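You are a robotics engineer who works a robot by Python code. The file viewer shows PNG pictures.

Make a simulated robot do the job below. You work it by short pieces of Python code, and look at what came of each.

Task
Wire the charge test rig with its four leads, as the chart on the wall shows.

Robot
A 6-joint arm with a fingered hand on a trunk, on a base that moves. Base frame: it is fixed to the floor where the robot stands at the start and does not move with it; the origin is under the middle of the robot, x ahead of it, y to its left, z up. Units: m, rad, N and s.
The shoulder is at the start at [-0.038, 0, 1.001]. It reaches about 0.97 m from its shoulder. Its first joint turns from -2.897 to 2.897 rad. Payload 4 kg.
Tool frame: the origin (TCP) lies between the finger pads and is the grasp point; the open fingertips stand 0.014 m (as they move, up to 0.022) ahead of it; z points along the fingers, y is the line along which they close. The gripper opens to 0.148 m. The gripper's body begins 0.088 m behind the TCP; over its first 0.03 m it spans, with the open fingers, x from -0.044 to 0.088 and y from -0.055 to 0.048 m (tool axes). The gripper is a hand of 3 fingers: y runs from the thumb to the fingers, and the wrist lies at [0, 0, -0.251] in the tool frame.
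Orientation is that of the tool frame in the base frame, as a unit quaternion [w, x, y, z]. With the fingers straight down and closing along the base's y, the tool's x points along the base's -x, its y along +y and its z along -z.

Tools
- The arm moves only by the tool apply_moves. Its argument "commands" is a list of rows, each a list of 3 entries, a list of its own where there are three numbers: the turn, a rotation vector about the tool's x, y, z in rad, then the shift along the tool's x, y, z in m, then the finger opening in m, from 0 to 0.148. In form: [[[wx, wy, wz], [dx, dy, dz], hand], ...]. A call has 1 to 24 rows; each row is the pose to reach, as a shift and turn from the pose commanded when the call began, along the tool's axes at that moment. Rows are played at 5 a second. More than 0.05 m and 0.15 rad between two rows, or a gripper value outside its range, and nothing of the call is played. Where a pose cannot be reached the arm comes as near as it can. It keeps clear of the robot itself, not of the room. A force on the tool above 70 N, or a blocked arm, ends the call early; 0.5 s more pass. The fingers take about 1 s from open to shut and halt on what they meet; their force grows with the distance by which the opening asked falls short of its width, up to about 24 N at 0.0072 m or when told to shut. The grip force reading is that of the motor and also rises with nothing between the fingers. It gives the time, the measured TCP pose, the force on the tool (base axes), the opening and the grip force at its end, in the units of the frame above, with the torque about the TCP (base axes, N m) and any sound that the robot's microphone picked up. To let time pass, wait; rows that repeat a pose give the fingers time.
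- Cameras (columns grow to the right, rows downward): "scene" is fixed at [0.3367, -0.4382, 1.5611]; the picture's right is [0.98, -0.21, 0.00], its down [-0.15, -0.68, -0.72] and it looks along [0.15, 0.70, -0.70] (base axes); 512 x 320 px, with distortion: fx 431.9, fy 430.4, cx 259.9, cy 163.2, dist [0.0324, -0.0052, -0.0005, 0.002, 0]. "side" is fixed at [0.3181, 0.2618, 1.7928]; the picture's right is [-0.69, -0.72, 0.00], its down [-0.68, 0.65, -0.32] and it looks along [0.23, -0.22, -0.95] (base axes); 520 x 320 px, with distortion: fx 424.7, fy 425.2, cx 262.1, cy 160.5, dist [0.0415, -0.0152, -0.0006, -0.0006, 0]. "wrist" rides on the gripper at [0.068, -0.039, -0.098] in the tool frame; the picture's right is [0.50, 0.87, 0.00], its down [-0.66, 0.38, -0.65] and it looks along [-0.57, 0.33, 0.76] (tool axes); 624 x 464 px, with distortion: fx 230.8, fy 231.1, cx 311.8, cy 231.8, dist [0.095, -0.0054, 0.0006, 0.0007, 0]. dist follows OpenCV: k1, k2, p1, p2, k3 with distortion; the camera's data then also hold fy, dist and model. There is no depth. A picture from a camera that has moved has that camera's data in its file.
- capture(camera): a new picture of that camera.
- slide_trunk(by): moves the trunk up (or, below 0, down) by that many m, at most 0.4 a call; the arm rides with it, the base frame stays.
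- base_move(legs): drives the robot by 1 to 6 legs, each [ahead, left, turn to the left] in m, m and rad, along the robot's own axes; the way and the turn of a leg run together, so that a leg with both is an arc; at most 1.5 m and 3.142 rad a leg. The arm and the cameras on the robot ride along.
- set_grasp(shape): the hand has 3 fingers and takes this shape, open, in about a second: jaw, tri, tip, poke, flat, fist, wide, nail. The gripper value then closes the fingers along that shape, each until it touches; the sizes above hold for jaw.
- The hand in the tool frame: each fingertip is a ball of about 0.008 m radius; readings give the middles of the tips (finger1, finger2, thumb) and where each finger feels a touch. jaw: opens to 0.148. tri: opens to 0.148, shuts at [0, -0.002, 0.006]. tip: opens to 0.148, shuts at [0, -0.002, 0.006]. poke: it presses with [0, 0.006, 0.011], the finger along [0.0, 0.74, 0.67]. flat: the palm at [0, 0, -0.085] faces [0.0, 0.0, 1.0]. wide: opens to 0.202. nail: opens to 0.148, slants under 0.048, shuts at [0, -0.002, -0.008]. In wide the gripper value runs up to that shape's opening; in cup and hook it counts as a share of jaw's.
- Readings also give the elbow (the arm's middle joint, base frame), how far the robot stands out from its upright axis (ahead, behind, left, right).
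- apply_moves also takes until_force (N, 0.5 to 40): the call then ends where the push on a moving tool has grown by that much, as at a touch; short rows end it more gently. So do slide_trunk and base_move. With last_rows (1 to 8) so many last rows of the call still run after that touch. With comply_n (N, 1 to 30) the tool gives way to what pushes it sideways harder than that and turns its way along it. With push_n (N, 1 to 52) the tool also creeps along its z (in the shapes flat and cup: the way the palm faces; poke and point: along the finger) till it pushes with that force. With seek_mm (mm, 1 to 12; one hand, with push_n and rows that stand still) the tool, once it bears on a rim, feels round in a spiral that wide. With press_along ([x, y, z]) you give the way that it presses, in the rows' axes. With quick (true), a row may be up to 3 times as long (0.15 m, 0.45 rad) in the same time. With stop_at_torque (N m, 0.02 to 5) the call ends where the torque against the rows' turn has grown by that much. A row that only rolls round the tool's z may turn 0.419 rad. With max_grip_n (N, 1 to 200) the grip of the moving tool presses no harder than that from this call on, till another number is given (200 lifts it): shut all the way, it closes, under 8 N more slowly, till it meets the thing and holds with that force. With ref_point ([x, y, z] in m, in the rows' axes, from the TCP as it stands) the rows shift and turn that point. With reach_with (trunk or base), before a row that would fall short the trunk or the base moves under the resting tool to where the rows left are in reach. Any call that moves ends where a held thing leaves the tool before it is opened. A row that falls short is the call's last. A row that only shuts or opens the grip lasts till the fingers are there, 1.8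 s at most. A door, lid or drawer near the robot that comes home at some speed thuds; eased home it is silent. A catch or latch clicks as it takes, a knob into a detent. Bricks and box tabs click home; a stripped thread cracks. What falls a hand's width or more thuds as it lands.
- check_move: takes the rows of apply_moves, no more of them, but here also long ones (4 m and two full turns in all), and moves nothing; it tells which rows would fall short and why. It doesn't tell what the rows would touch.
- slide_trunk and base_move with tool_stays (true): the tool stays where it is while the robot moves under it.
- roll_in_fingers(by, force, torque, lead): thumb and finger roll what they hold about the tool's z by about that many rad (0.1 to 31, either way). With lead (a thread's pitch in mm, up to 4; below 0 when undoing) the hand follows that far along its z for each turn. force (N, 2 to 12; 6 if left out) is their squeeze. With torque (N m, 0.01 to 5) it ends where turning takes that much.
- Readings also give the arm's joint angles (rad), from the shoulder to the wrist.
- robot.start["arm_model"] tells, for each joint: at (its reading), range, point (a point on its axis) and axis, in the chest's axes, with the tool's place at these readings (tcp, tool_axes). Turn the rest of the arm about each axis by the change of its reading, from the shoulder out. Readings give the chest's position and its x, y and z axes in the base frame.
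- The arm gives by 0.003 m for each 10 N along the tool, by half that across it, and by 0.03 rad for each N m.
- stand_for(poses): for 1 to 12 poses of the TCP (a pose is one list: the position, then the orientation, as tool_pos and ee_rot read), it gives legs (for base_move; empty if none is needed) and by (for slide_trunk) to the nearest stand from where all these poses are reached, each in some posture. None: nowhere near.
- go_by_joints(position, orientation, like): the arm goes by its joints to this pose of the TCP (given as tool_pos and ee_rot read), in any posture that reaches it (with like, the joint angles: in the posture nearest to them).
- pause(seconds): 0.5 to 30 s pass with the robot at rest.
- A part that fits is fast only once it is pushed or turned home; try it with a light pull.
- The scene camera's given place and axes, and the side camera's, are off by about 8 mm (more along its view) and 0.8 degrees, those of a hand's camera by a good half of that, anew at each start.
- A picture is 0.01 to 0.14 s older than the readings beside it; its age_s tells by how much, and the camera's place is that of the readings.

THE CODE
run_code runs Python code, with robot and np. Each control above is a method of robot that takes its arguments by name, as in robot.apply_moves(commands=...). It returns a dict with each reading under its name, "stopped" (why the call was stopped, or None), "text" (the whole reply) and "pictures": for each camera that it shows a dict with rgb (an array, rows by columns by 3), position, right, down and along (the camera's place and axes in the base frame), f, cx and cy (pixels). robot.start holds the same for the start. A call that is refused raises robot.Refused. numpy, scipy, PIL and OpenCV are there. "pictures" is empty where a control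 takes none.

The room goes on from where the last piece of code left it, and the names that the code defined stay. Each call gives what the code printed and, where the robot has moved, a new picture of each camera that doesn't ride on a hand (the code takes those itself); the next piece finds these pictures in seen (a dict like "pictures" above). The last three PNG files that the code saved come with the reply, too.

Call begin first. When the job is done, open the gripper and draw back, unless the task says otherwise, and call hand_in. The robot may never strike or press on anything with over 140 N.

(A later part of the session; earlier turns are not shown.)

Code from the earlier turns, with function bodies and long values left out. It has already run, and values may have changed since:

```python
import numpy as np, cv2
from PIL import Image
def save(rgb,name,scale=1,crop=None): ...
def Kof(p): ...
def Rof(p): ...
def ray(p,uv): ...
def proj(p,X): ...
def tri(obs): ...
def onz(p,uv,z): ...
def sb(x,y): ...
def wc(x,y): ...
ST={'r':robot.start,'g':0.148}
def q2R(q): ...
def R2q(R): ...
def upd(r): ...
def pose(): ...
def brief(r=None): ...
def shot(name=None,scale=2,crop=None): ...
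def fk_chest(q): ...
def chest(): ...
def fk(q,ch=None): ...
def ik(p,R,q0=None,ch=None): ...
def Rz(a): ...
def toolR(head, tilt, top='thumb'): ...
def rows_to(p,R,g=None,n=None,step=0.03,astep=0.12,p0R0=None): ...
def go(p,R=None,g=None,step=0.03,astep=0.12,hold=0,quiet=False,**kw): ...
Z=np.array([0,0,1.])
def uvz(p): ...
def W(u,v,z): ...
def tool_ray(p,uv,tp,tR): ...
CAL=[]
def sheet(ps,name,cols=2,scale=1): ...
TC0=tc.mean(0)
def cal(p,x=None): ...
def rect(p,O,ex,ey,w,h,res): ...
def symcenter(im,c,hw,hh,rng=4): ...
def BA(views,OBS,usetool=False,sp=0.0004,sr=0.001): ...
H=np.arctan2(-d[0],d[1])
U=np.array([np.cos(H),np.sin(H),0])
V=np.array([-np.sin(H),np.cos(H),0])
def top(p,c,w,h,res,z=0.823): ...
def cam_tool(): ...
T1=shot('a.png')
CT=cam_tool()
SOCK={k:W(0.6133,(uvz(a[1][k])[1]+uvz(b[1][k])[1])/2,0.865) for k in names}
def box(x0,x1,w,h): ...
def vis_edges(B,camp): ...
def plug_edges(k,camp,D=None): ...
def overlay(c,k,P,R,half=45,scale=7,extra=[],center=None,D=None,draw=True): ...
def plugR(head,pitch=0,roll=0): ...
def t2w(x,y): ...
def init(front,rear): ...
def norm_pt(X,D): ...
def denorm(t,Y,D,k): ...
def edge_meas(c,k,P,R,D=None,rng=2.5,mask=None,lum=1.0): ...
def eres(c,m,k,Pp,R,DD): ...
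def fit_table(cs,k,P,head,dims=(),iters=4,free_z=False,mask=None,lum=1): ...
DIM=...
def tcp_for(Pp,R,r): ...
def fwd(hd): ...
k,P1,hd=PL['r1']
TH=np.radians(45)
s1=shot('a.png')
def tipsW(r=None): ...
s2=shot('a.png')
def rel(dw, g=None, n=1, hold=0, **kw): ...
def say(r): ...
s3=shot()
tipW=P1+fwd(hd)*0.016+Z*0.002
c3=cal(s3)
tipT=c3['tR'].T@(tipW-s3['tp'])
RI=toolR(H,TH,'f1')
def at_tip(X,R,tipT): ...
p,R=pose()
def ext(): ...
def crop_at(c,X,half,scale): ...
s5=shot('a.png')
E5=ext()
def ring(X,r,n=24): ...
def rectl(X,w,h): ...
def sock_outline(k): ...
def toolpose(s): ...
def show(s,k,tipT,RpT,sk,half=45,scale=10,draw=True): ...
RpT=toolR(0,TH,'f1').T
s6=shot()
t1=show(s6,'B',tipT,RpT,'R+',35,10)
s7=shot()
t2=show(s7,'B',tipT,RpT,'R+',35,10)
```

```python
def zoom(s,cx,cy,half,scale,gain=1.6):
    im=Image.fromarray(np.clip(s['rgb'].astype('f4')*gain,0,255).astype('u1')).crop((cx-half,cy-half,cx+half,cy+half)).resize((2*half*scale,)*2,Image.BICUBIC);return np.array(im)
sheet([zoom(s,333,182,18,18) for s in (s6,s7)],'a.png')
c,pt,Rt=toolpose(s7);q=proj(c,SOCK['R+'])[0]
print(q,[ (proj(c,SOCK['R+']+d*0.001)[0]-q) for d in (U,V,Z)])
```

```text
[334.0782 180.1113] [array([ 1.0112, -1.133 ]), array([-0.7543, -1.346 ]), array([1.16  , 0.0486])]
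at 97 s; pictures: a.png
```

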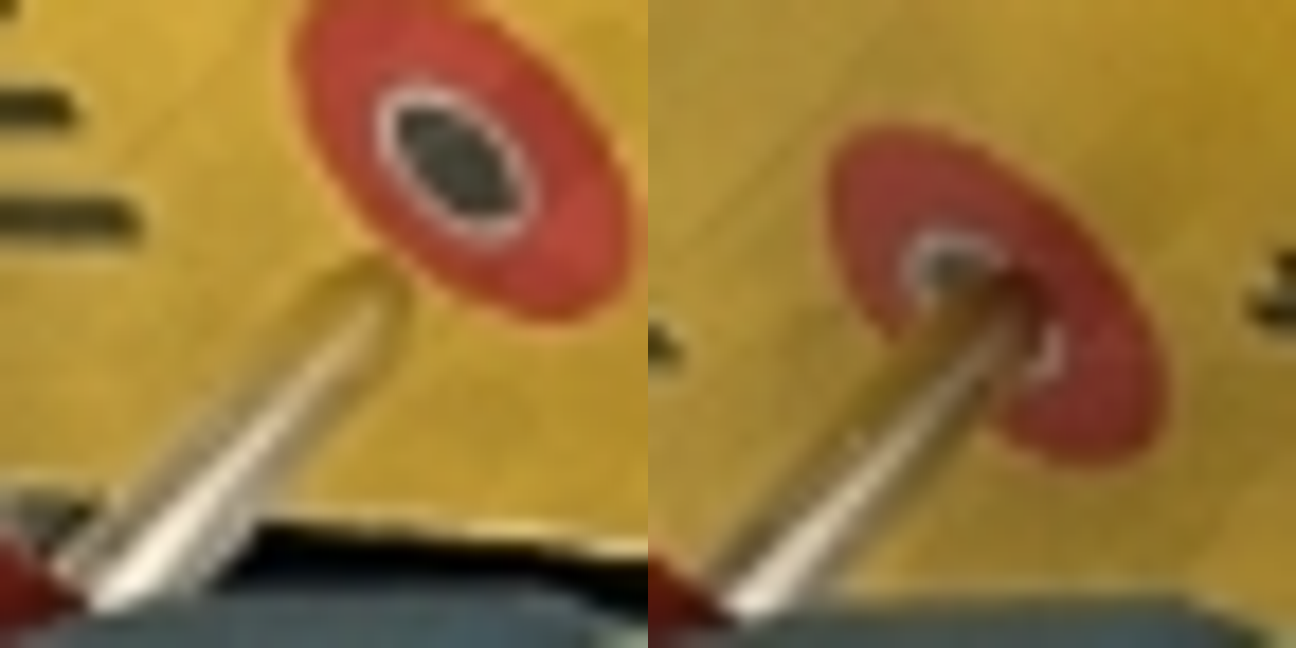

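```python
c,pt,Rt=toolpose(s7)
def onu(c,uv,u=0.6133):
    o,d=ray(c,uv);return o+d*(u-o@U)/(d@U)
tipT=Rt.T@(SOCK['R+']+V*0.0011+Z*0.0026-pt);print(tipT)
rel(-U*0.002)
rel(-V*0.0011-Z*0.0025,hold=1)
s8=shot()
r=rel(U*0.008,n=10,until_force=3.0)
s9=shot();show(s9,'B',tipT,RpT,'R+')
sheet([zoom(s,333,182,18,18) for s in (s8,s9)],'a.png')
```

```text
[0.0152 0.0062 0.0308]
  uvz [ 0.5786 -0.0773  0.8778] F(uvz) [-0.6  0.4 -0.9]  w 0.0009 ff 10.9 []
  uvz [ 0.5773 -0.0788  0.875 ] F(uvz) [-0.5  0.6  0.6]  w 0.0009 ff 11.0 []
  uvz [ 0.583  -0.079   0.8761] F(uvz) [-1.4 -0.  -0.8]  w 0.0006 ff 14.5 ["stopped in row 9: the force on the tool changed by as much as was asked; the commanded pose now lies on the row's line, as far along as the tool got"]
tip uvz rel socket (mm) [2.6323 0.4044 0.9945] axis [ 1.     -0.0002 -0.0049] left [0.0002 1.     0.0012]
at 100 s; pictures: scene, side, a.png
```

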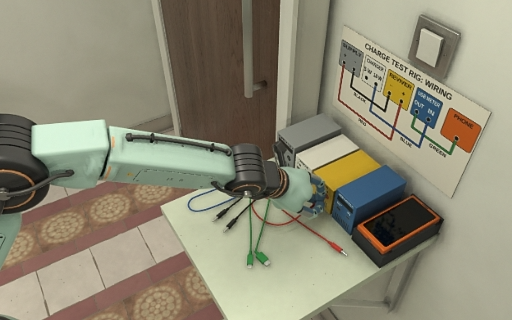

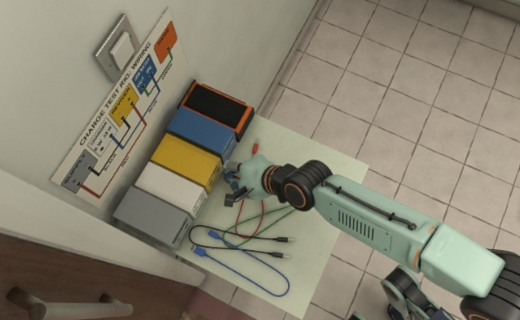

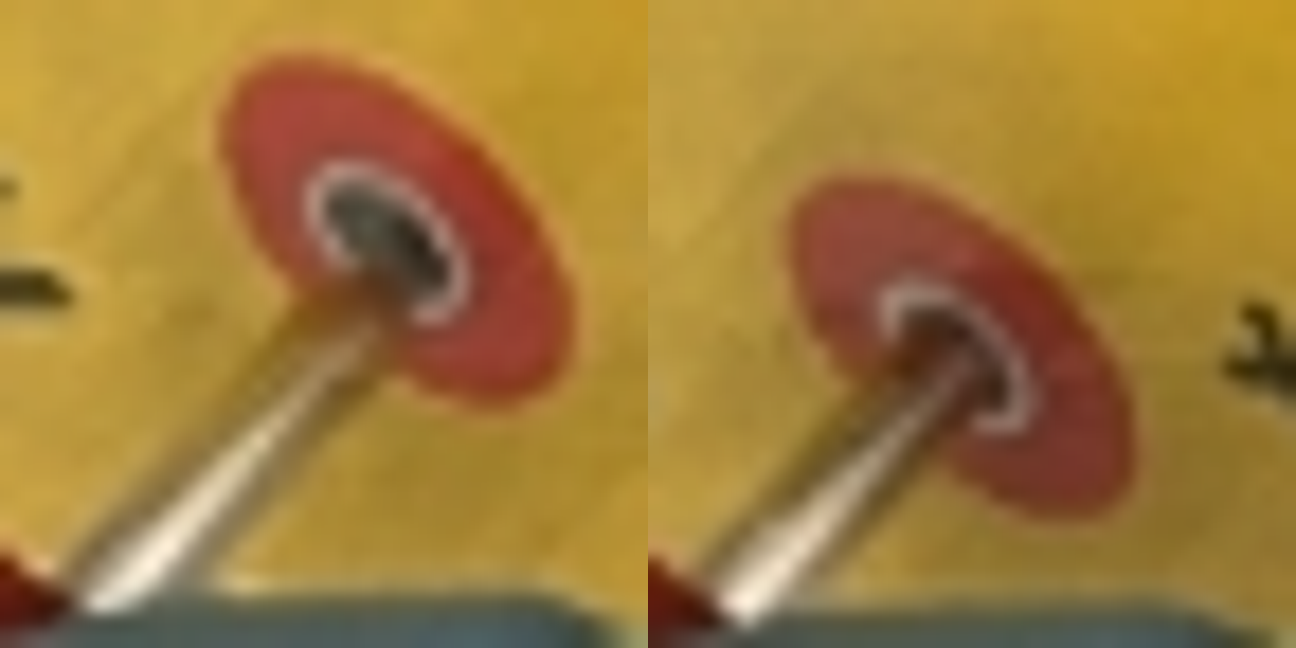

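```python
ss=[]
for i in range(3):
    r=rel(U*0.004,n=5,hold=2,until_force=10.0);ss.append(shot());show(ss[-1],'B',tipT,RpT,'R+')
    if r['stopped']: break
sheet([zoom(s,325,190,36,9) for s in ss],'a.png')
```

```text
uvz [ 0.5852 -0.0799  0.8768] F(uvz) [-6.3 -0.4 -0.5] mean w 0.001 ff 24.2 []
tip uvz rel socket (mm) [ 5.1672 -0.2134  1.3723] axis [ 1.     0.001 -0.006] left [-0.001   1.      0.0017]
  uvz [ 0.5869 -0.0777  0.8771] F(uvz) [-10.9   1.2   1.2] mean w 0.001 ff 23.6 []
tip uvz rel socket (mm) [6.4545 1.0361 1.7967] axis [ 1.      0.002  -0.0079] left [-0.002   1.      0.0024]
  uvz [ 0.5906 -0.078   0.876 ] F(uvz) [-12.1   1.    1.6] mean w 0.001 ff 24.6 []
tip uvz rel socket (mm) [10.6647  0.8221  1.608 ] axis [ 1.      0.0009 -0.0083] left [-0.0009  1.      0.0013]
at 105 s; pictures: scene, side, a.png
```

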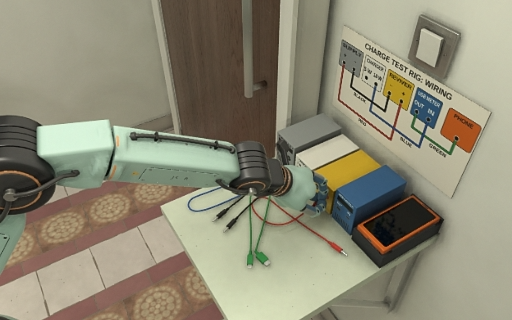

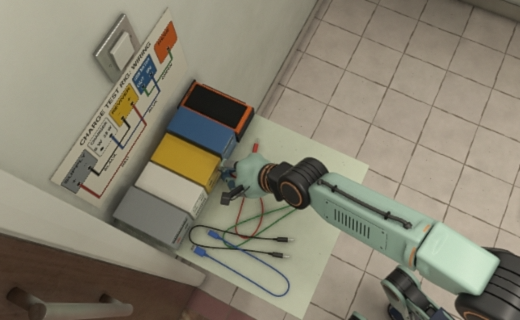

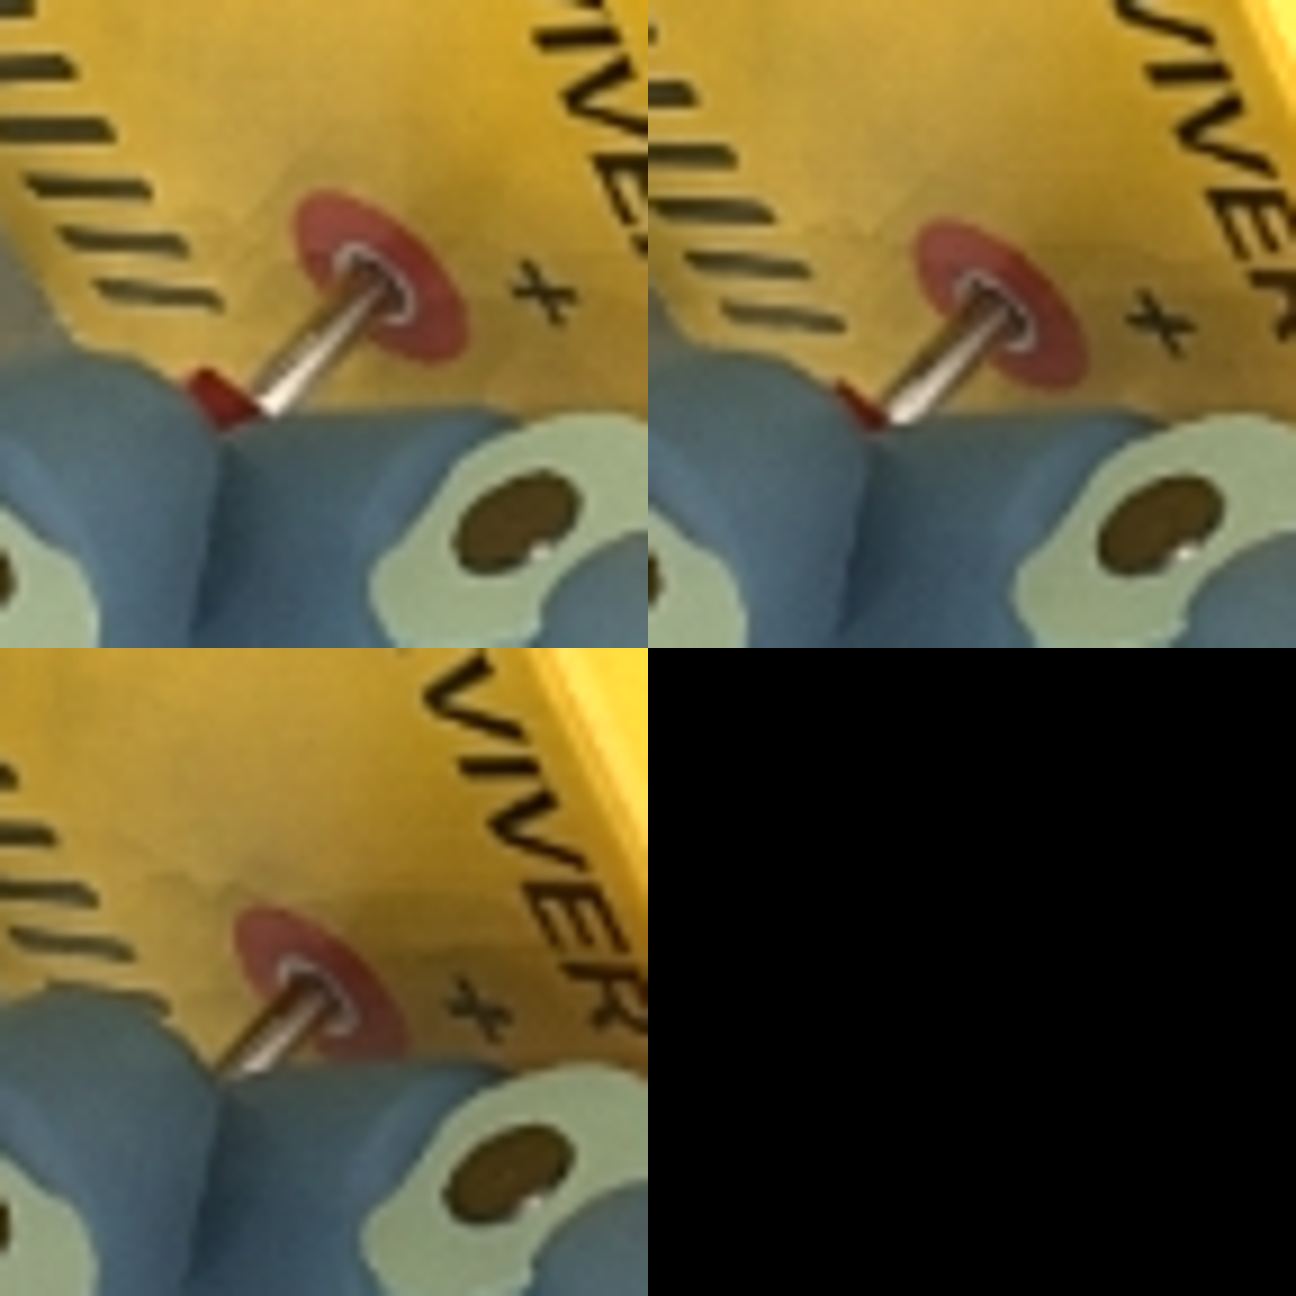

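```python
s_push=shot();E=ext()
ss2=[]
for i in range(5):
    r=rel(-U*0.002,n=2,hold=3);ss2.append(shot())
sheet([zoom(s,325,190,30,8) for s in [s_push]+ss2],'a.png',cols=3)
sheet([crop_at(E[0],SOCK['R+']-U*0.02,30,10),crop_at(E[1],SOCK['R+']-U*0.02,30,10)],'b.png')
print(r['fingertips'])
```

```text
uvz [ 0.5904 -0.0781  0.8761] F(uvz) [-9.1  1.8  1. ] mean w 0.001 ff 24.2 []
  uvz [ 0.5902 -0.0796  0.8759] F(uvz) [-3.2  1.4  1. ] mean w 0.0009 ff 24.3 []
  uvz [ 0.5888 -0.0786  0.8766] F(uvz) [-0.9  1.2  1.7] mean w 0.0009 ff 24.1 []
  uvz [ 0.5887 -0.0792  0.8762] F(uvz) [3.4 1.4 2. ] mean w 0.0009 ff 23.6 []
  uvz [ 0.5851 -0.0785  0.8758] F(uvz) [-0.1  0.2 -0.2] mean w 0.0009 ff 10.3 []
crop origin 288 170 scale 10
crop origin 193 143 scale 10
[[0.0028, 0.0021, 0.0044], [-0.0075, 0.0049, 0.006], [0.0003, -0.0073, 0.0045]]
at 111 s; pictures: scene, side, a.png, b.png
```

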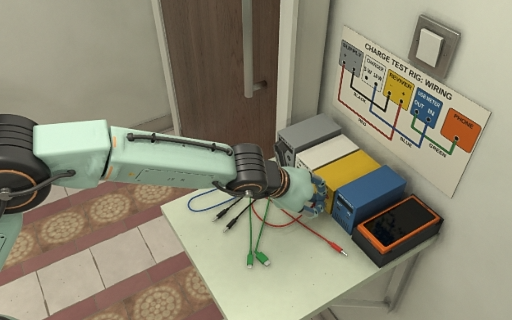

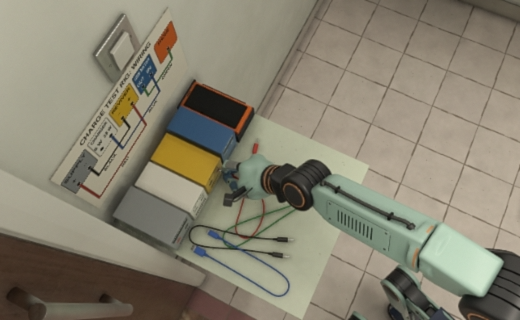

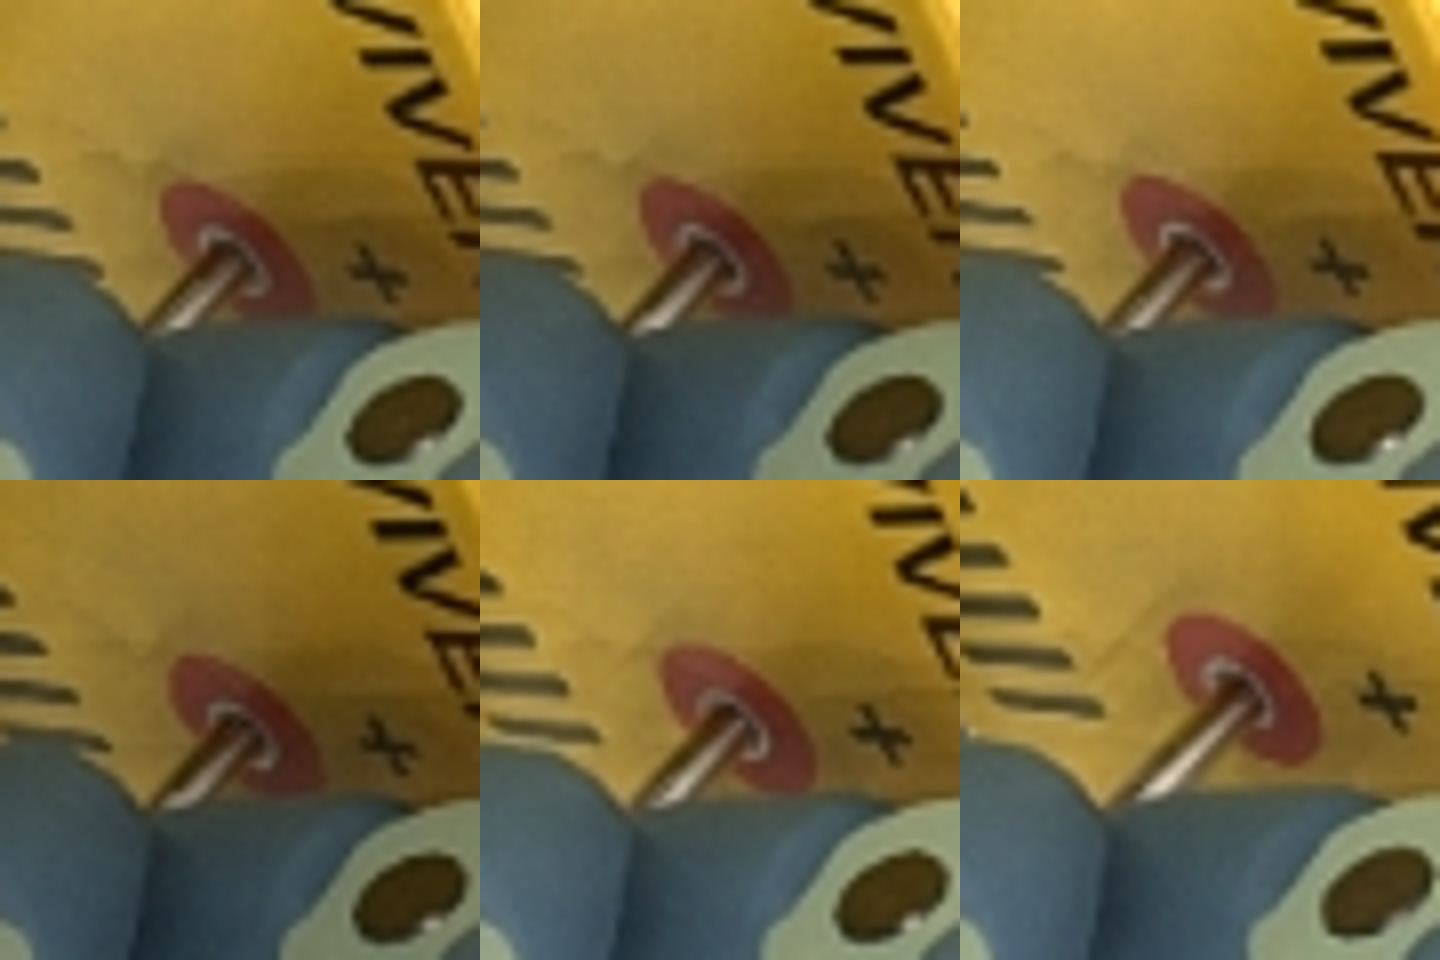

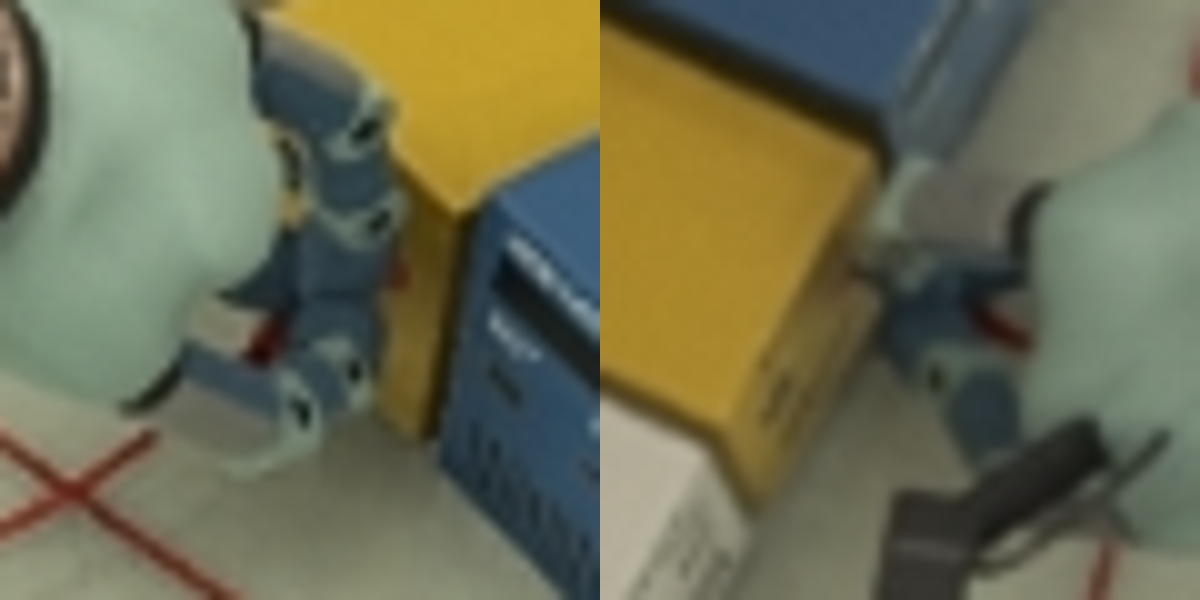

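```python
def strip(p,Pf,hd,z=0.8243,x0=-0.04,x1=0.025,res=0.00005,wd=0.016):
    c=cal(p);f=fwd(hd);l=np.cross(Z,f);O=np.array([Pf[0],Pf[1],z])+f*(x0+x1)/2
    w=int((x1-x0)/res);h=int(wd/res);im=rect(c,O,f,-l,w,h,res).copy()
    for x in np.arange(x0,x1,0.001):
        i=int((x-x0)/res);m=abs(round(x*1000))%5==0;im[:(25 if m else 10),i]=[255,255,0] if abs(x)>1e-6 else [0,0,255]
    im[h//2,::8]=[0,255,255]
    return im
r2P=t2w(584,109);r2h=init((584,109),(542,119))[1]
sheet([strip(p,P1,hd) for p in (T1,CAL[3],s2)]+[strip(p,r2P,r2h) for p in (s1,s2)],'a.png',cols=1)
sheet([zoom(s,312,215,50,8,1.5) for s in (s5,ss2[-1])],'b.png')
```

```text
at 111 s; pictures: a.png, b.png
```

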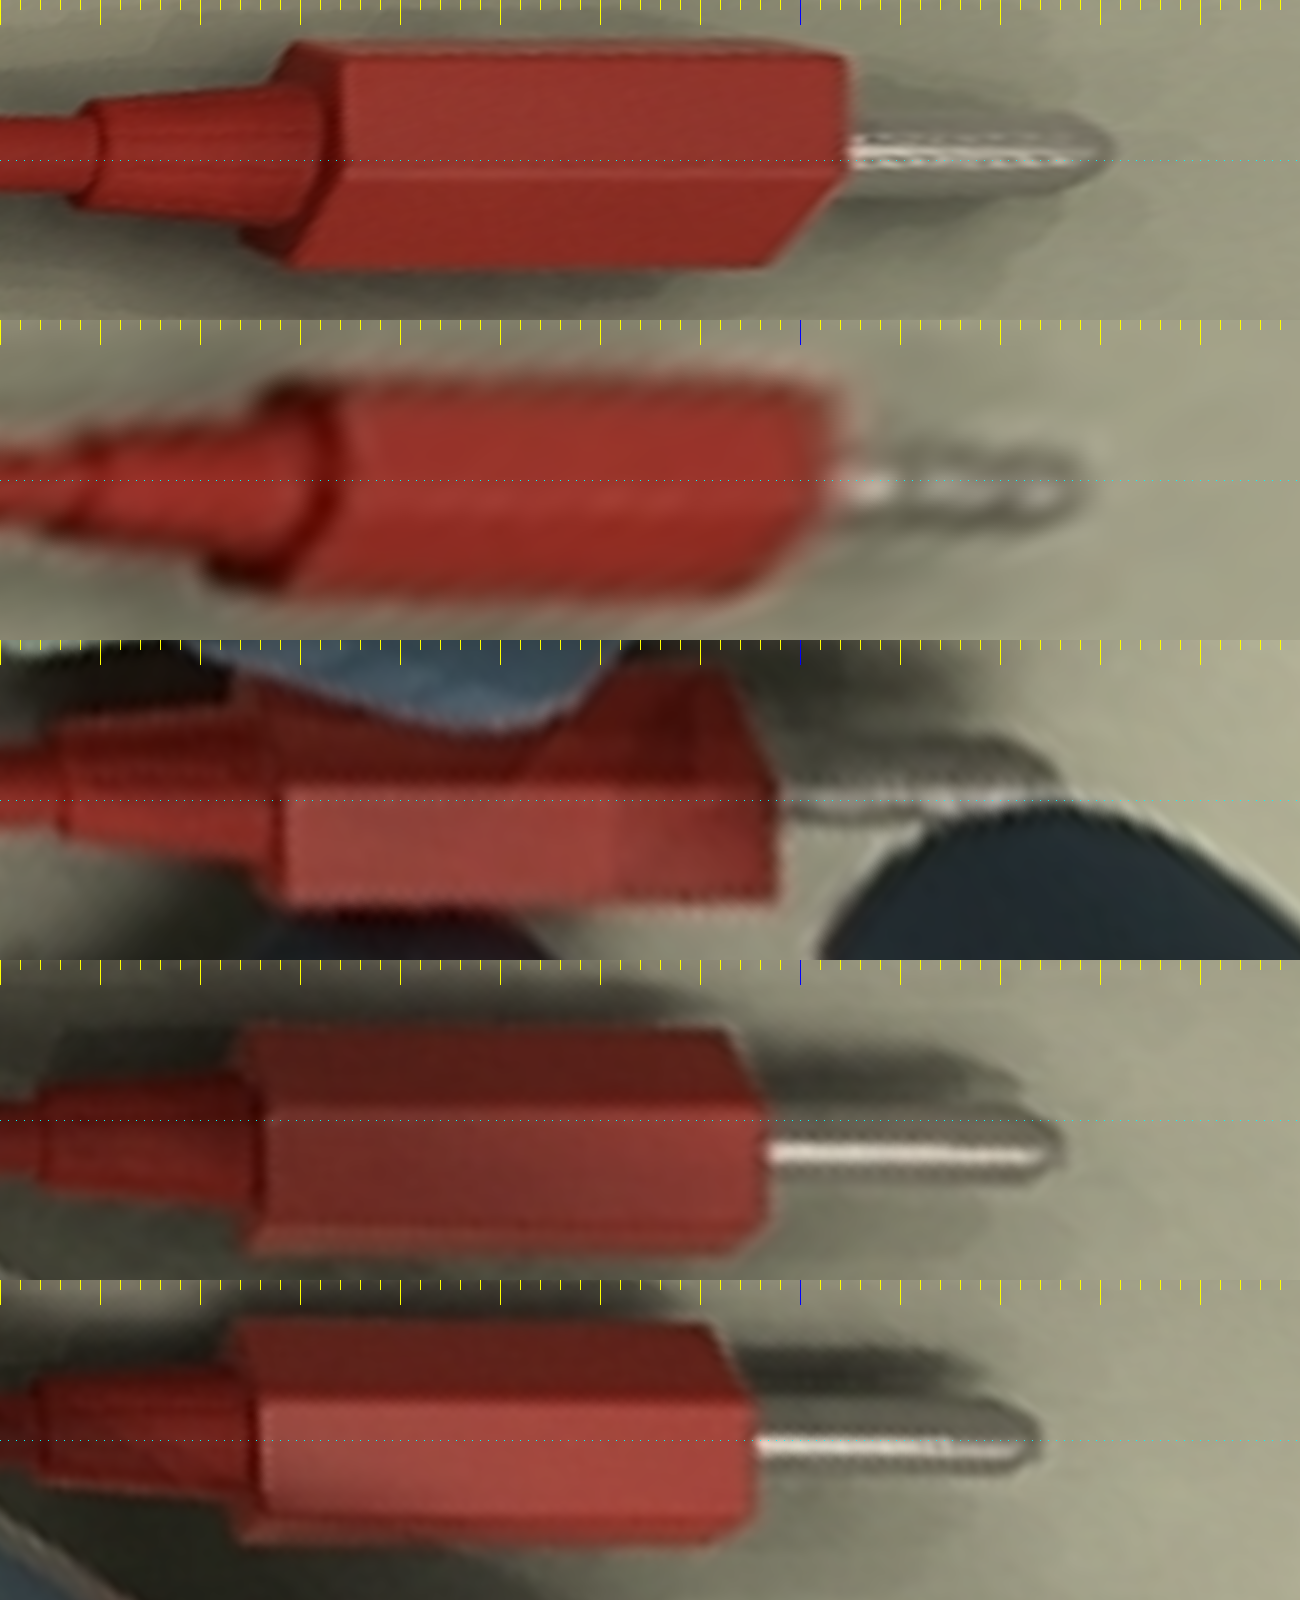

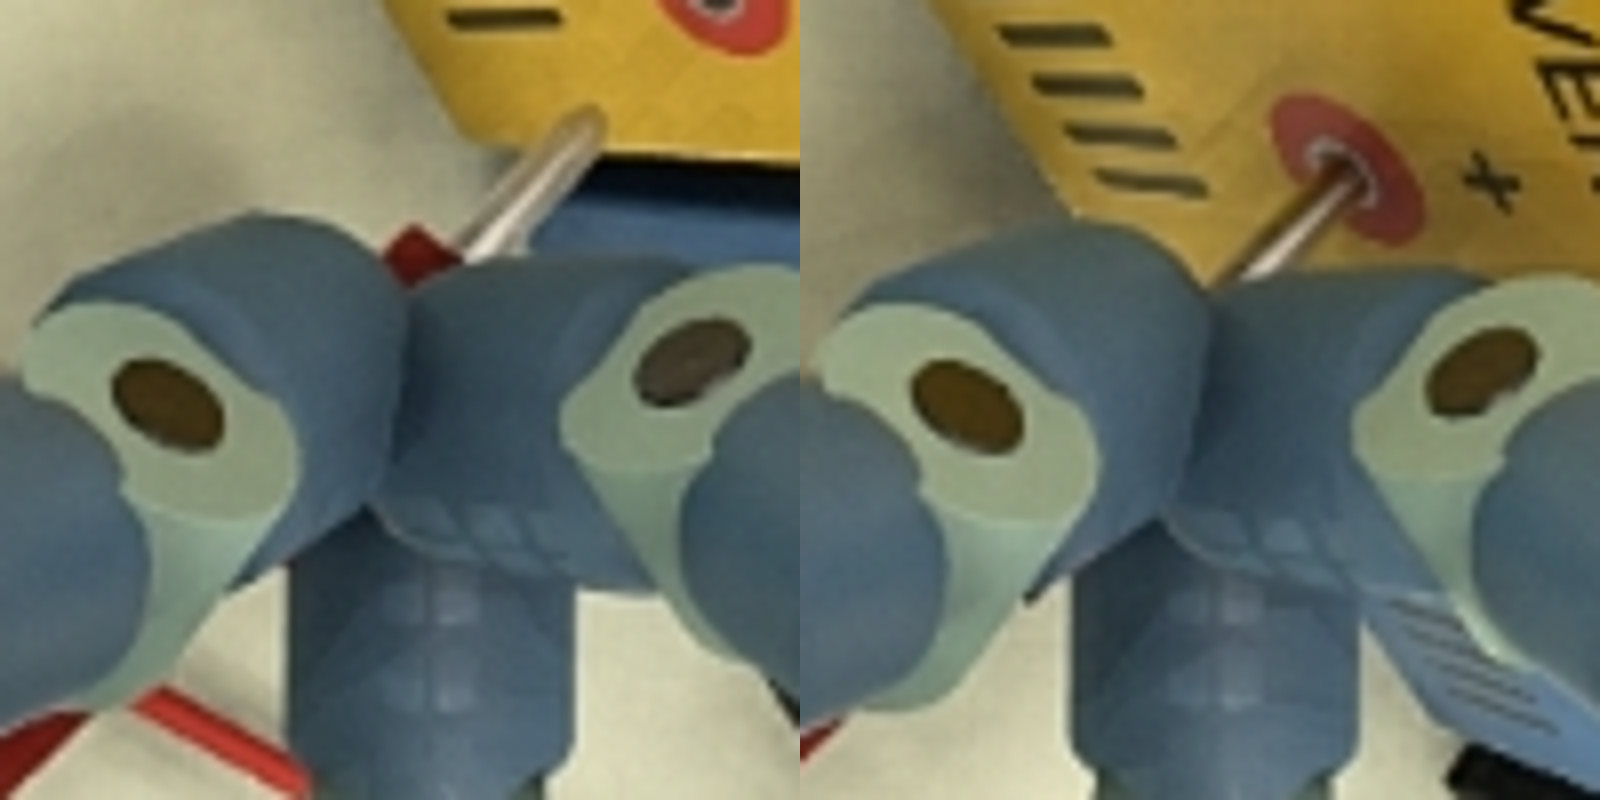

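```python
def F(): 
    r=ST['r'];return uvz(np.array(r.get('mean force',r['wrist_force'])))
ss=[]
r=rel(U*0.007,n=7,hold=2,until_force=7.0)
r=rel([0,0,0],hold=3);ss.append(shot())
for d in [Z*0.0015,Z*0.0015,V*0.0015]:
    r=rel(d,hold=3);ss.append(shot())
sheet([zoom(s,320,200,40,8) for s in ss],'a.png',cols=2)
```

```text
uvz [ 0.5888 -0.0792  0.8763] F(uvz) [-1.6  0.3  0.1]  w 0.0008 ff 24.0 ["stopped in row 7: the force on the tool changed by as much as was asked; the commanded pose now lies on the row's line, as far along as the tool got"]
  uvz [ 0.5888 -0.0792  0.8763] F(uvz) [-2.1 -0.1 -0.2] mean w 0.0008 ff 24.2 []
  uvz [ 0.5877 -0.0791  0.877 ] F(uvz) [-2.9  0.5 -1.2] mean w 0.0008 ff 24.5 []
  uvz [ 0.5883 -0.0788  0.878 ] F(uvz) [-2.  -0.3 -1.3] mean w 0.0008 ff 23.9 []
  uvz [ 0.5882 -0.0769  0.8799] F(uvz) [-1.  -0.3 -1. ] mean w 0.0008 ff 10.5 []
at 117 s; pictures: scene, side, a.png
```

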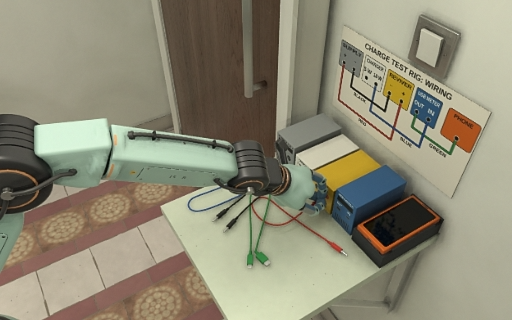

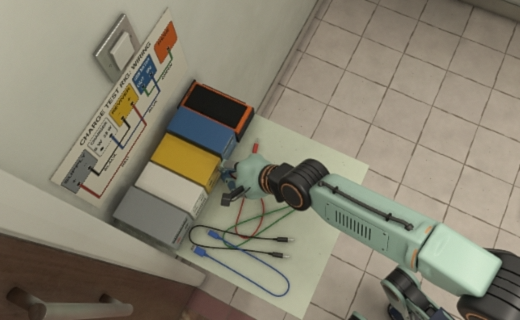

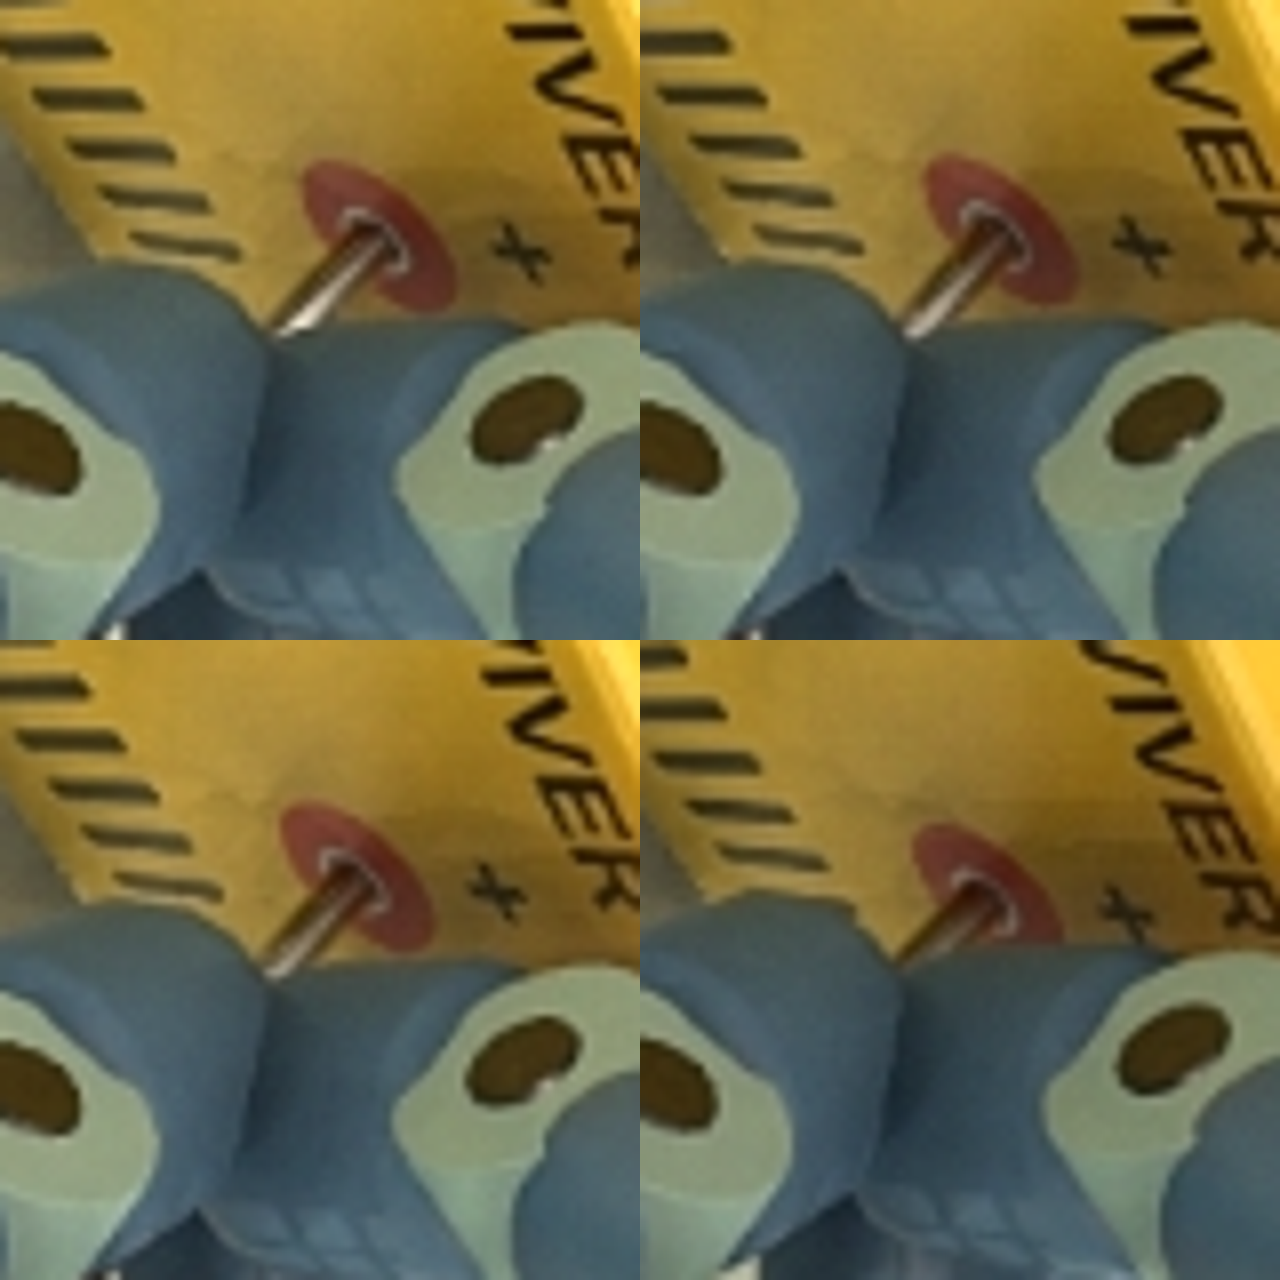

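```python
ss=[]
for i in range(4):
    r=rel(U*0.002,n=2,hold=3);ss.append(shot())
    if F()[0]<-10.5: break
sheet([zoom(s,320,200,40,8) for s in ss],'a.png',cols=2)
```

```text
uvz [ 0.5917 -0.0767  0.8796] F(uvz) [-1.4 -0.2  0.8] mean w 0.0 ff 11.1 []
  uvz [ 0.5926 -0.0773  0.8789] F(uvz) [-1.7  0.1  0.6] mean w 0.0004 ff 10.6 []
  uvz [ 0.5935 -0.0776  0.8799] F(uvz) [-1.6  0.2  1. ] mean w 0.0009 ff 10.9 []
  uvz [ 0.5951 -0.0787  0.8797] F(uvz) [-3.3 -0.4  0.2] mean w 0.0005 ff 23.7 []
at 121 s; pictures: scene, side, a.png
```

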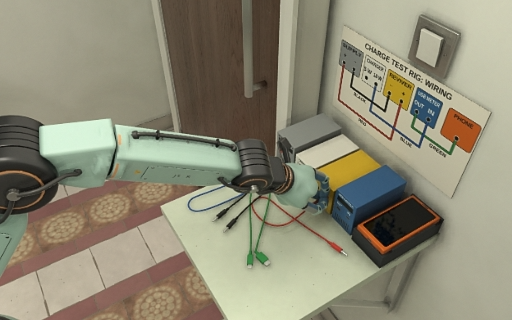

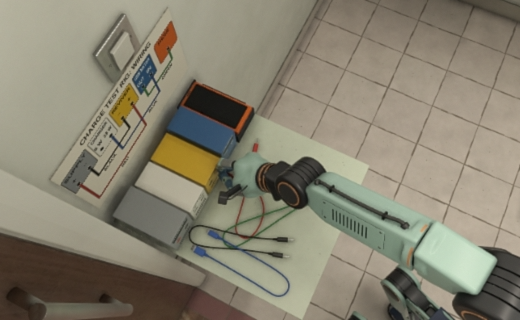

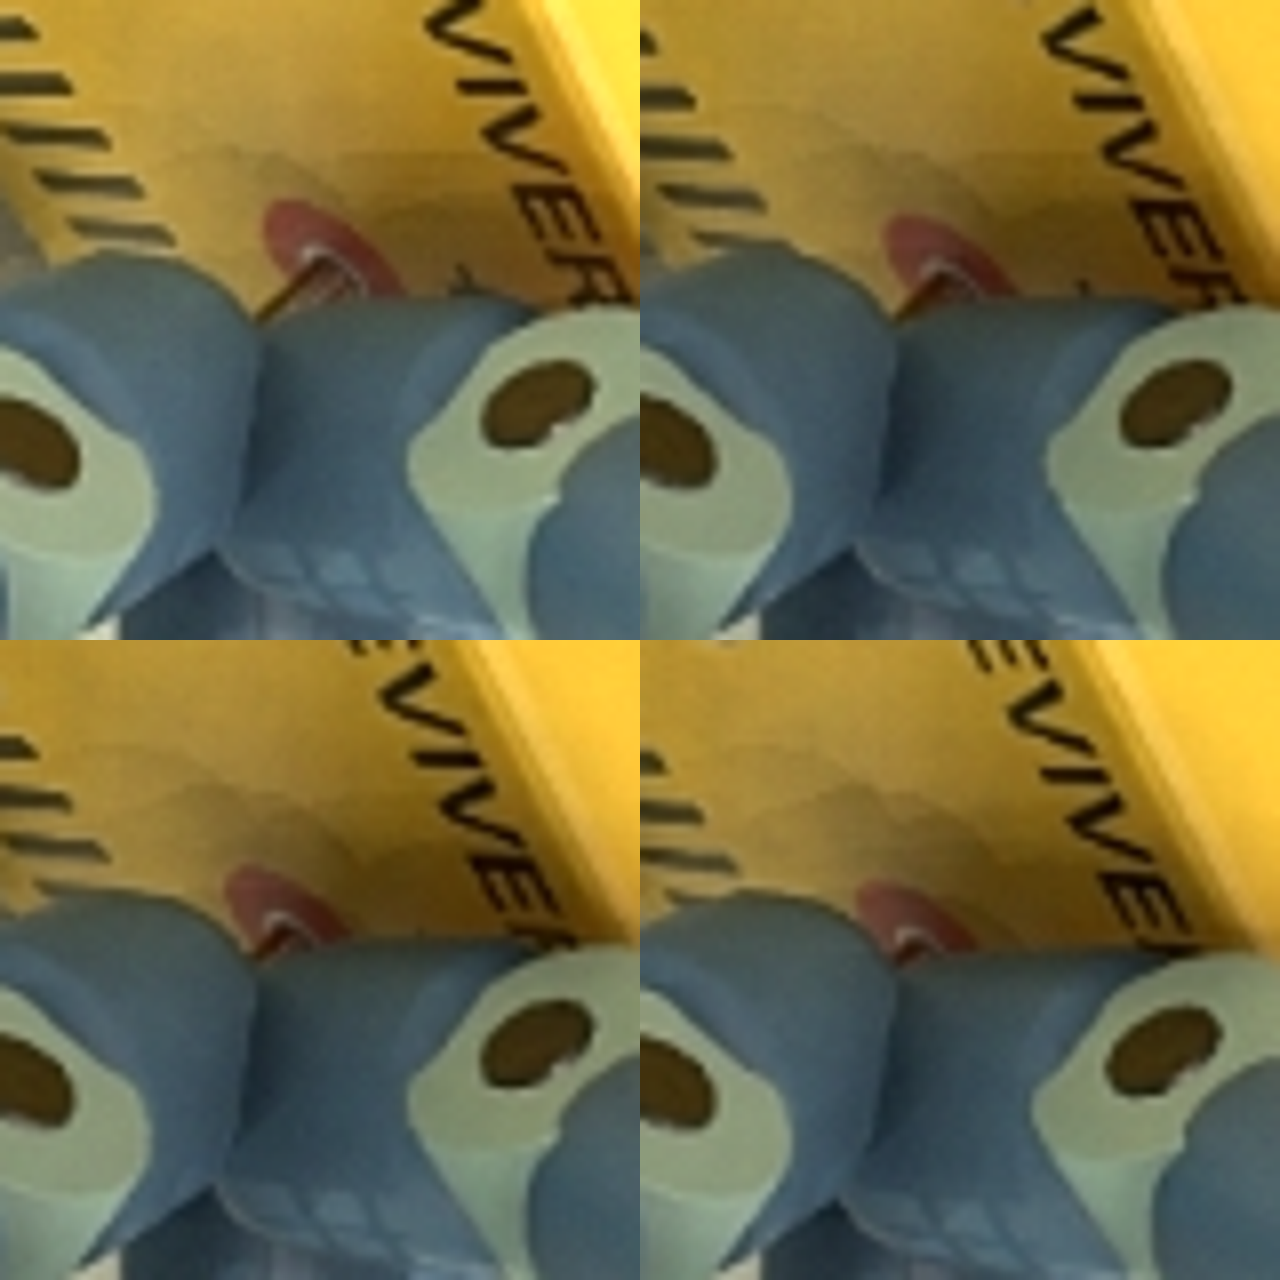

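```python
for i in range(5):
    r=rel(U*0.0015,n=1,hold=3)
    if F()[0]<-7: break
print(r['fingertips'])
rel(-U*0.0015,hold=1)
r=rel([0,0,0],g=0.022,hold=1)
s=shot()
r=rel(-U*0.012+Z*0.02,n=4,hold=1)
s_=shot('b.png')
sheet([zoom(x,310,200,60,6) for x in (s,s_)],'a.png',cols=2)
```

```text
uvz [ 0.5971 -0.0777  0.8787] F(uvz) [-3.1 -0.6  1.8] mean w 0.0005 ff 23.8 ['touch: [[0.0209, 0.0123, -0.002], -, -]']
  uvz [ 0.5975 -0.078   0.8791] F(uvz) [-5.5 -0.5  1.9] mean w 0.0006 ff 24.3 ['touch: [[0.0204, 0.0123, -0.0015], -, -]']
  uvz [ 0.5982 -0.0772  0.8813] F(uvz) [-8.2 -0.3  1.5] mean w 0.0006 ff 23.8 ['touch: [[0.019, 0.0119, -0.0025], -, -]']
[[0.0011, 0.001, 0.0033], [-0.0083, 0.002, 0.0052], [0.0, -0.0083, 0.0056]]
  uvz [ 0.5979 -0.0772  0.8811] F(uvz) [-5.4 -1.4  2.3]  w 0.0006 ff 24.0 ['touch: [[0.0191, 0.0124, -0.0018], -, -]']
  uvz [ 0.5939 -0.0768  0.88  ] F(uvz) [-7.4 -0.5 -0.6] mean w 0.0211 ff 0.1 ['touch: [[0.023, 0.0129, 0.0008], -, -]']
  uvz [ 0.5869 -0.0781  0.899 ] F(uvz) [ 0.3 -0.6  0.3]  w 0.0219 ff 0.1 []
at 128 s; pictures: scene, side, b.png, a.png
```

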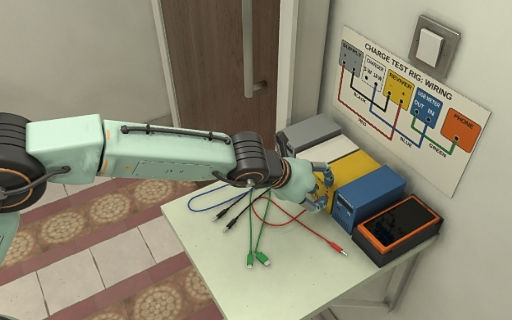

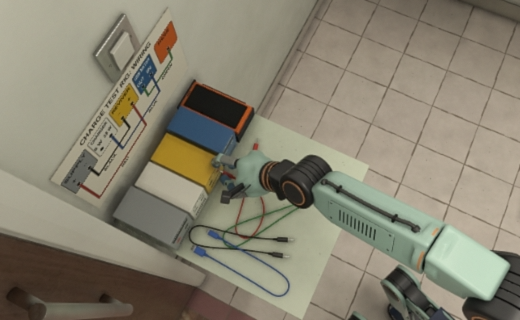

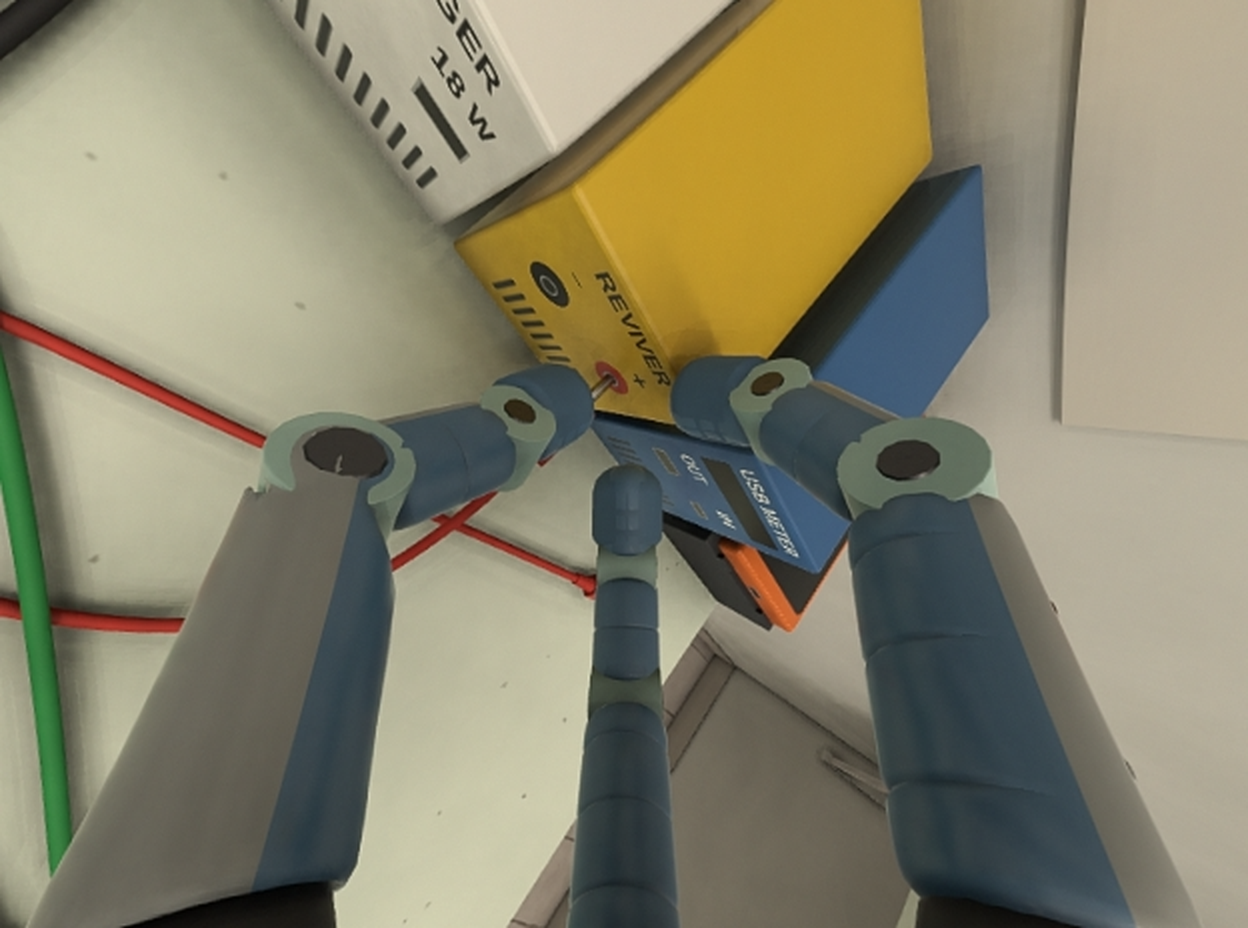

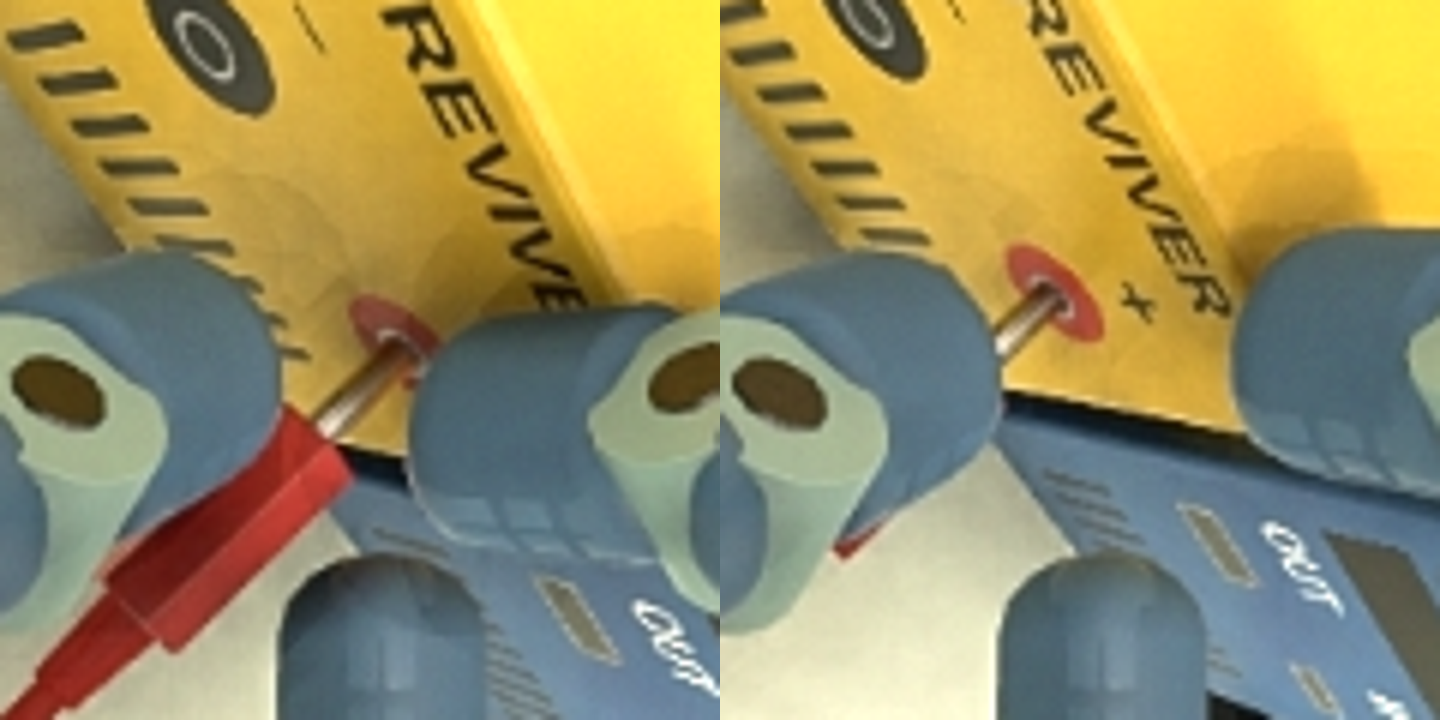

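```python
DIM['B']=dict(L=.025,w=.0098,h=.0098,ml=.016,mw=.004,mh=.004)
def hexlines(P,R,roll=0):
    a_=np.radians(np.arange(7)*60+roll);h=np.stack([0*a_,0.0055*np.cos(a_),0.0055*np.sin(a_)],1)
    L=[P+h@R.T,P+(h-[0.025,0,0])@R.T]+[np.array([P+R@x,P+R@(x-[0.025,0,0])]) for x in h[:6]]
    L+=[np.array([P+R@[0.016,0,0],P+R@[-0.035,0,0]]),P+R@[0.016,0,0],P+R@[-0.035,0,0]]
    return L
def sock_overlay(s,sk,depth,yaw=0,pitch=0,k='B',half=55,scale=7):
    c,pt,Rt=toolpose(s);Rp=plugR(H+np.radians(yaw),np.radians(pitch));Pf=SOCK[sk]-Rp[:,0]*(DIM[k]['ml']-depth)
    return overlay(c,None if k=='B' else k,Pf,Rp,half,scale,extra=(hexlines(Pf,Rp) if k=='B' else [])+[sock_outline(sk)],center=Pf-Rp[:,0]*0.01)
r=rel(-U*0.02-V*0.008,n=2,hold=1)
s__=shot()
sheet([sock_overlay(x,'R+',0.004) for x in (s,s__)],'a.png')
```

```text
uvz [ 0.5678 -0.0853  0.8996] F(uvz) [-0.5  0.1  0.7]  w 0.0212 ff 0.1 []
at 128 s; pictures: scene, side, a.png
```

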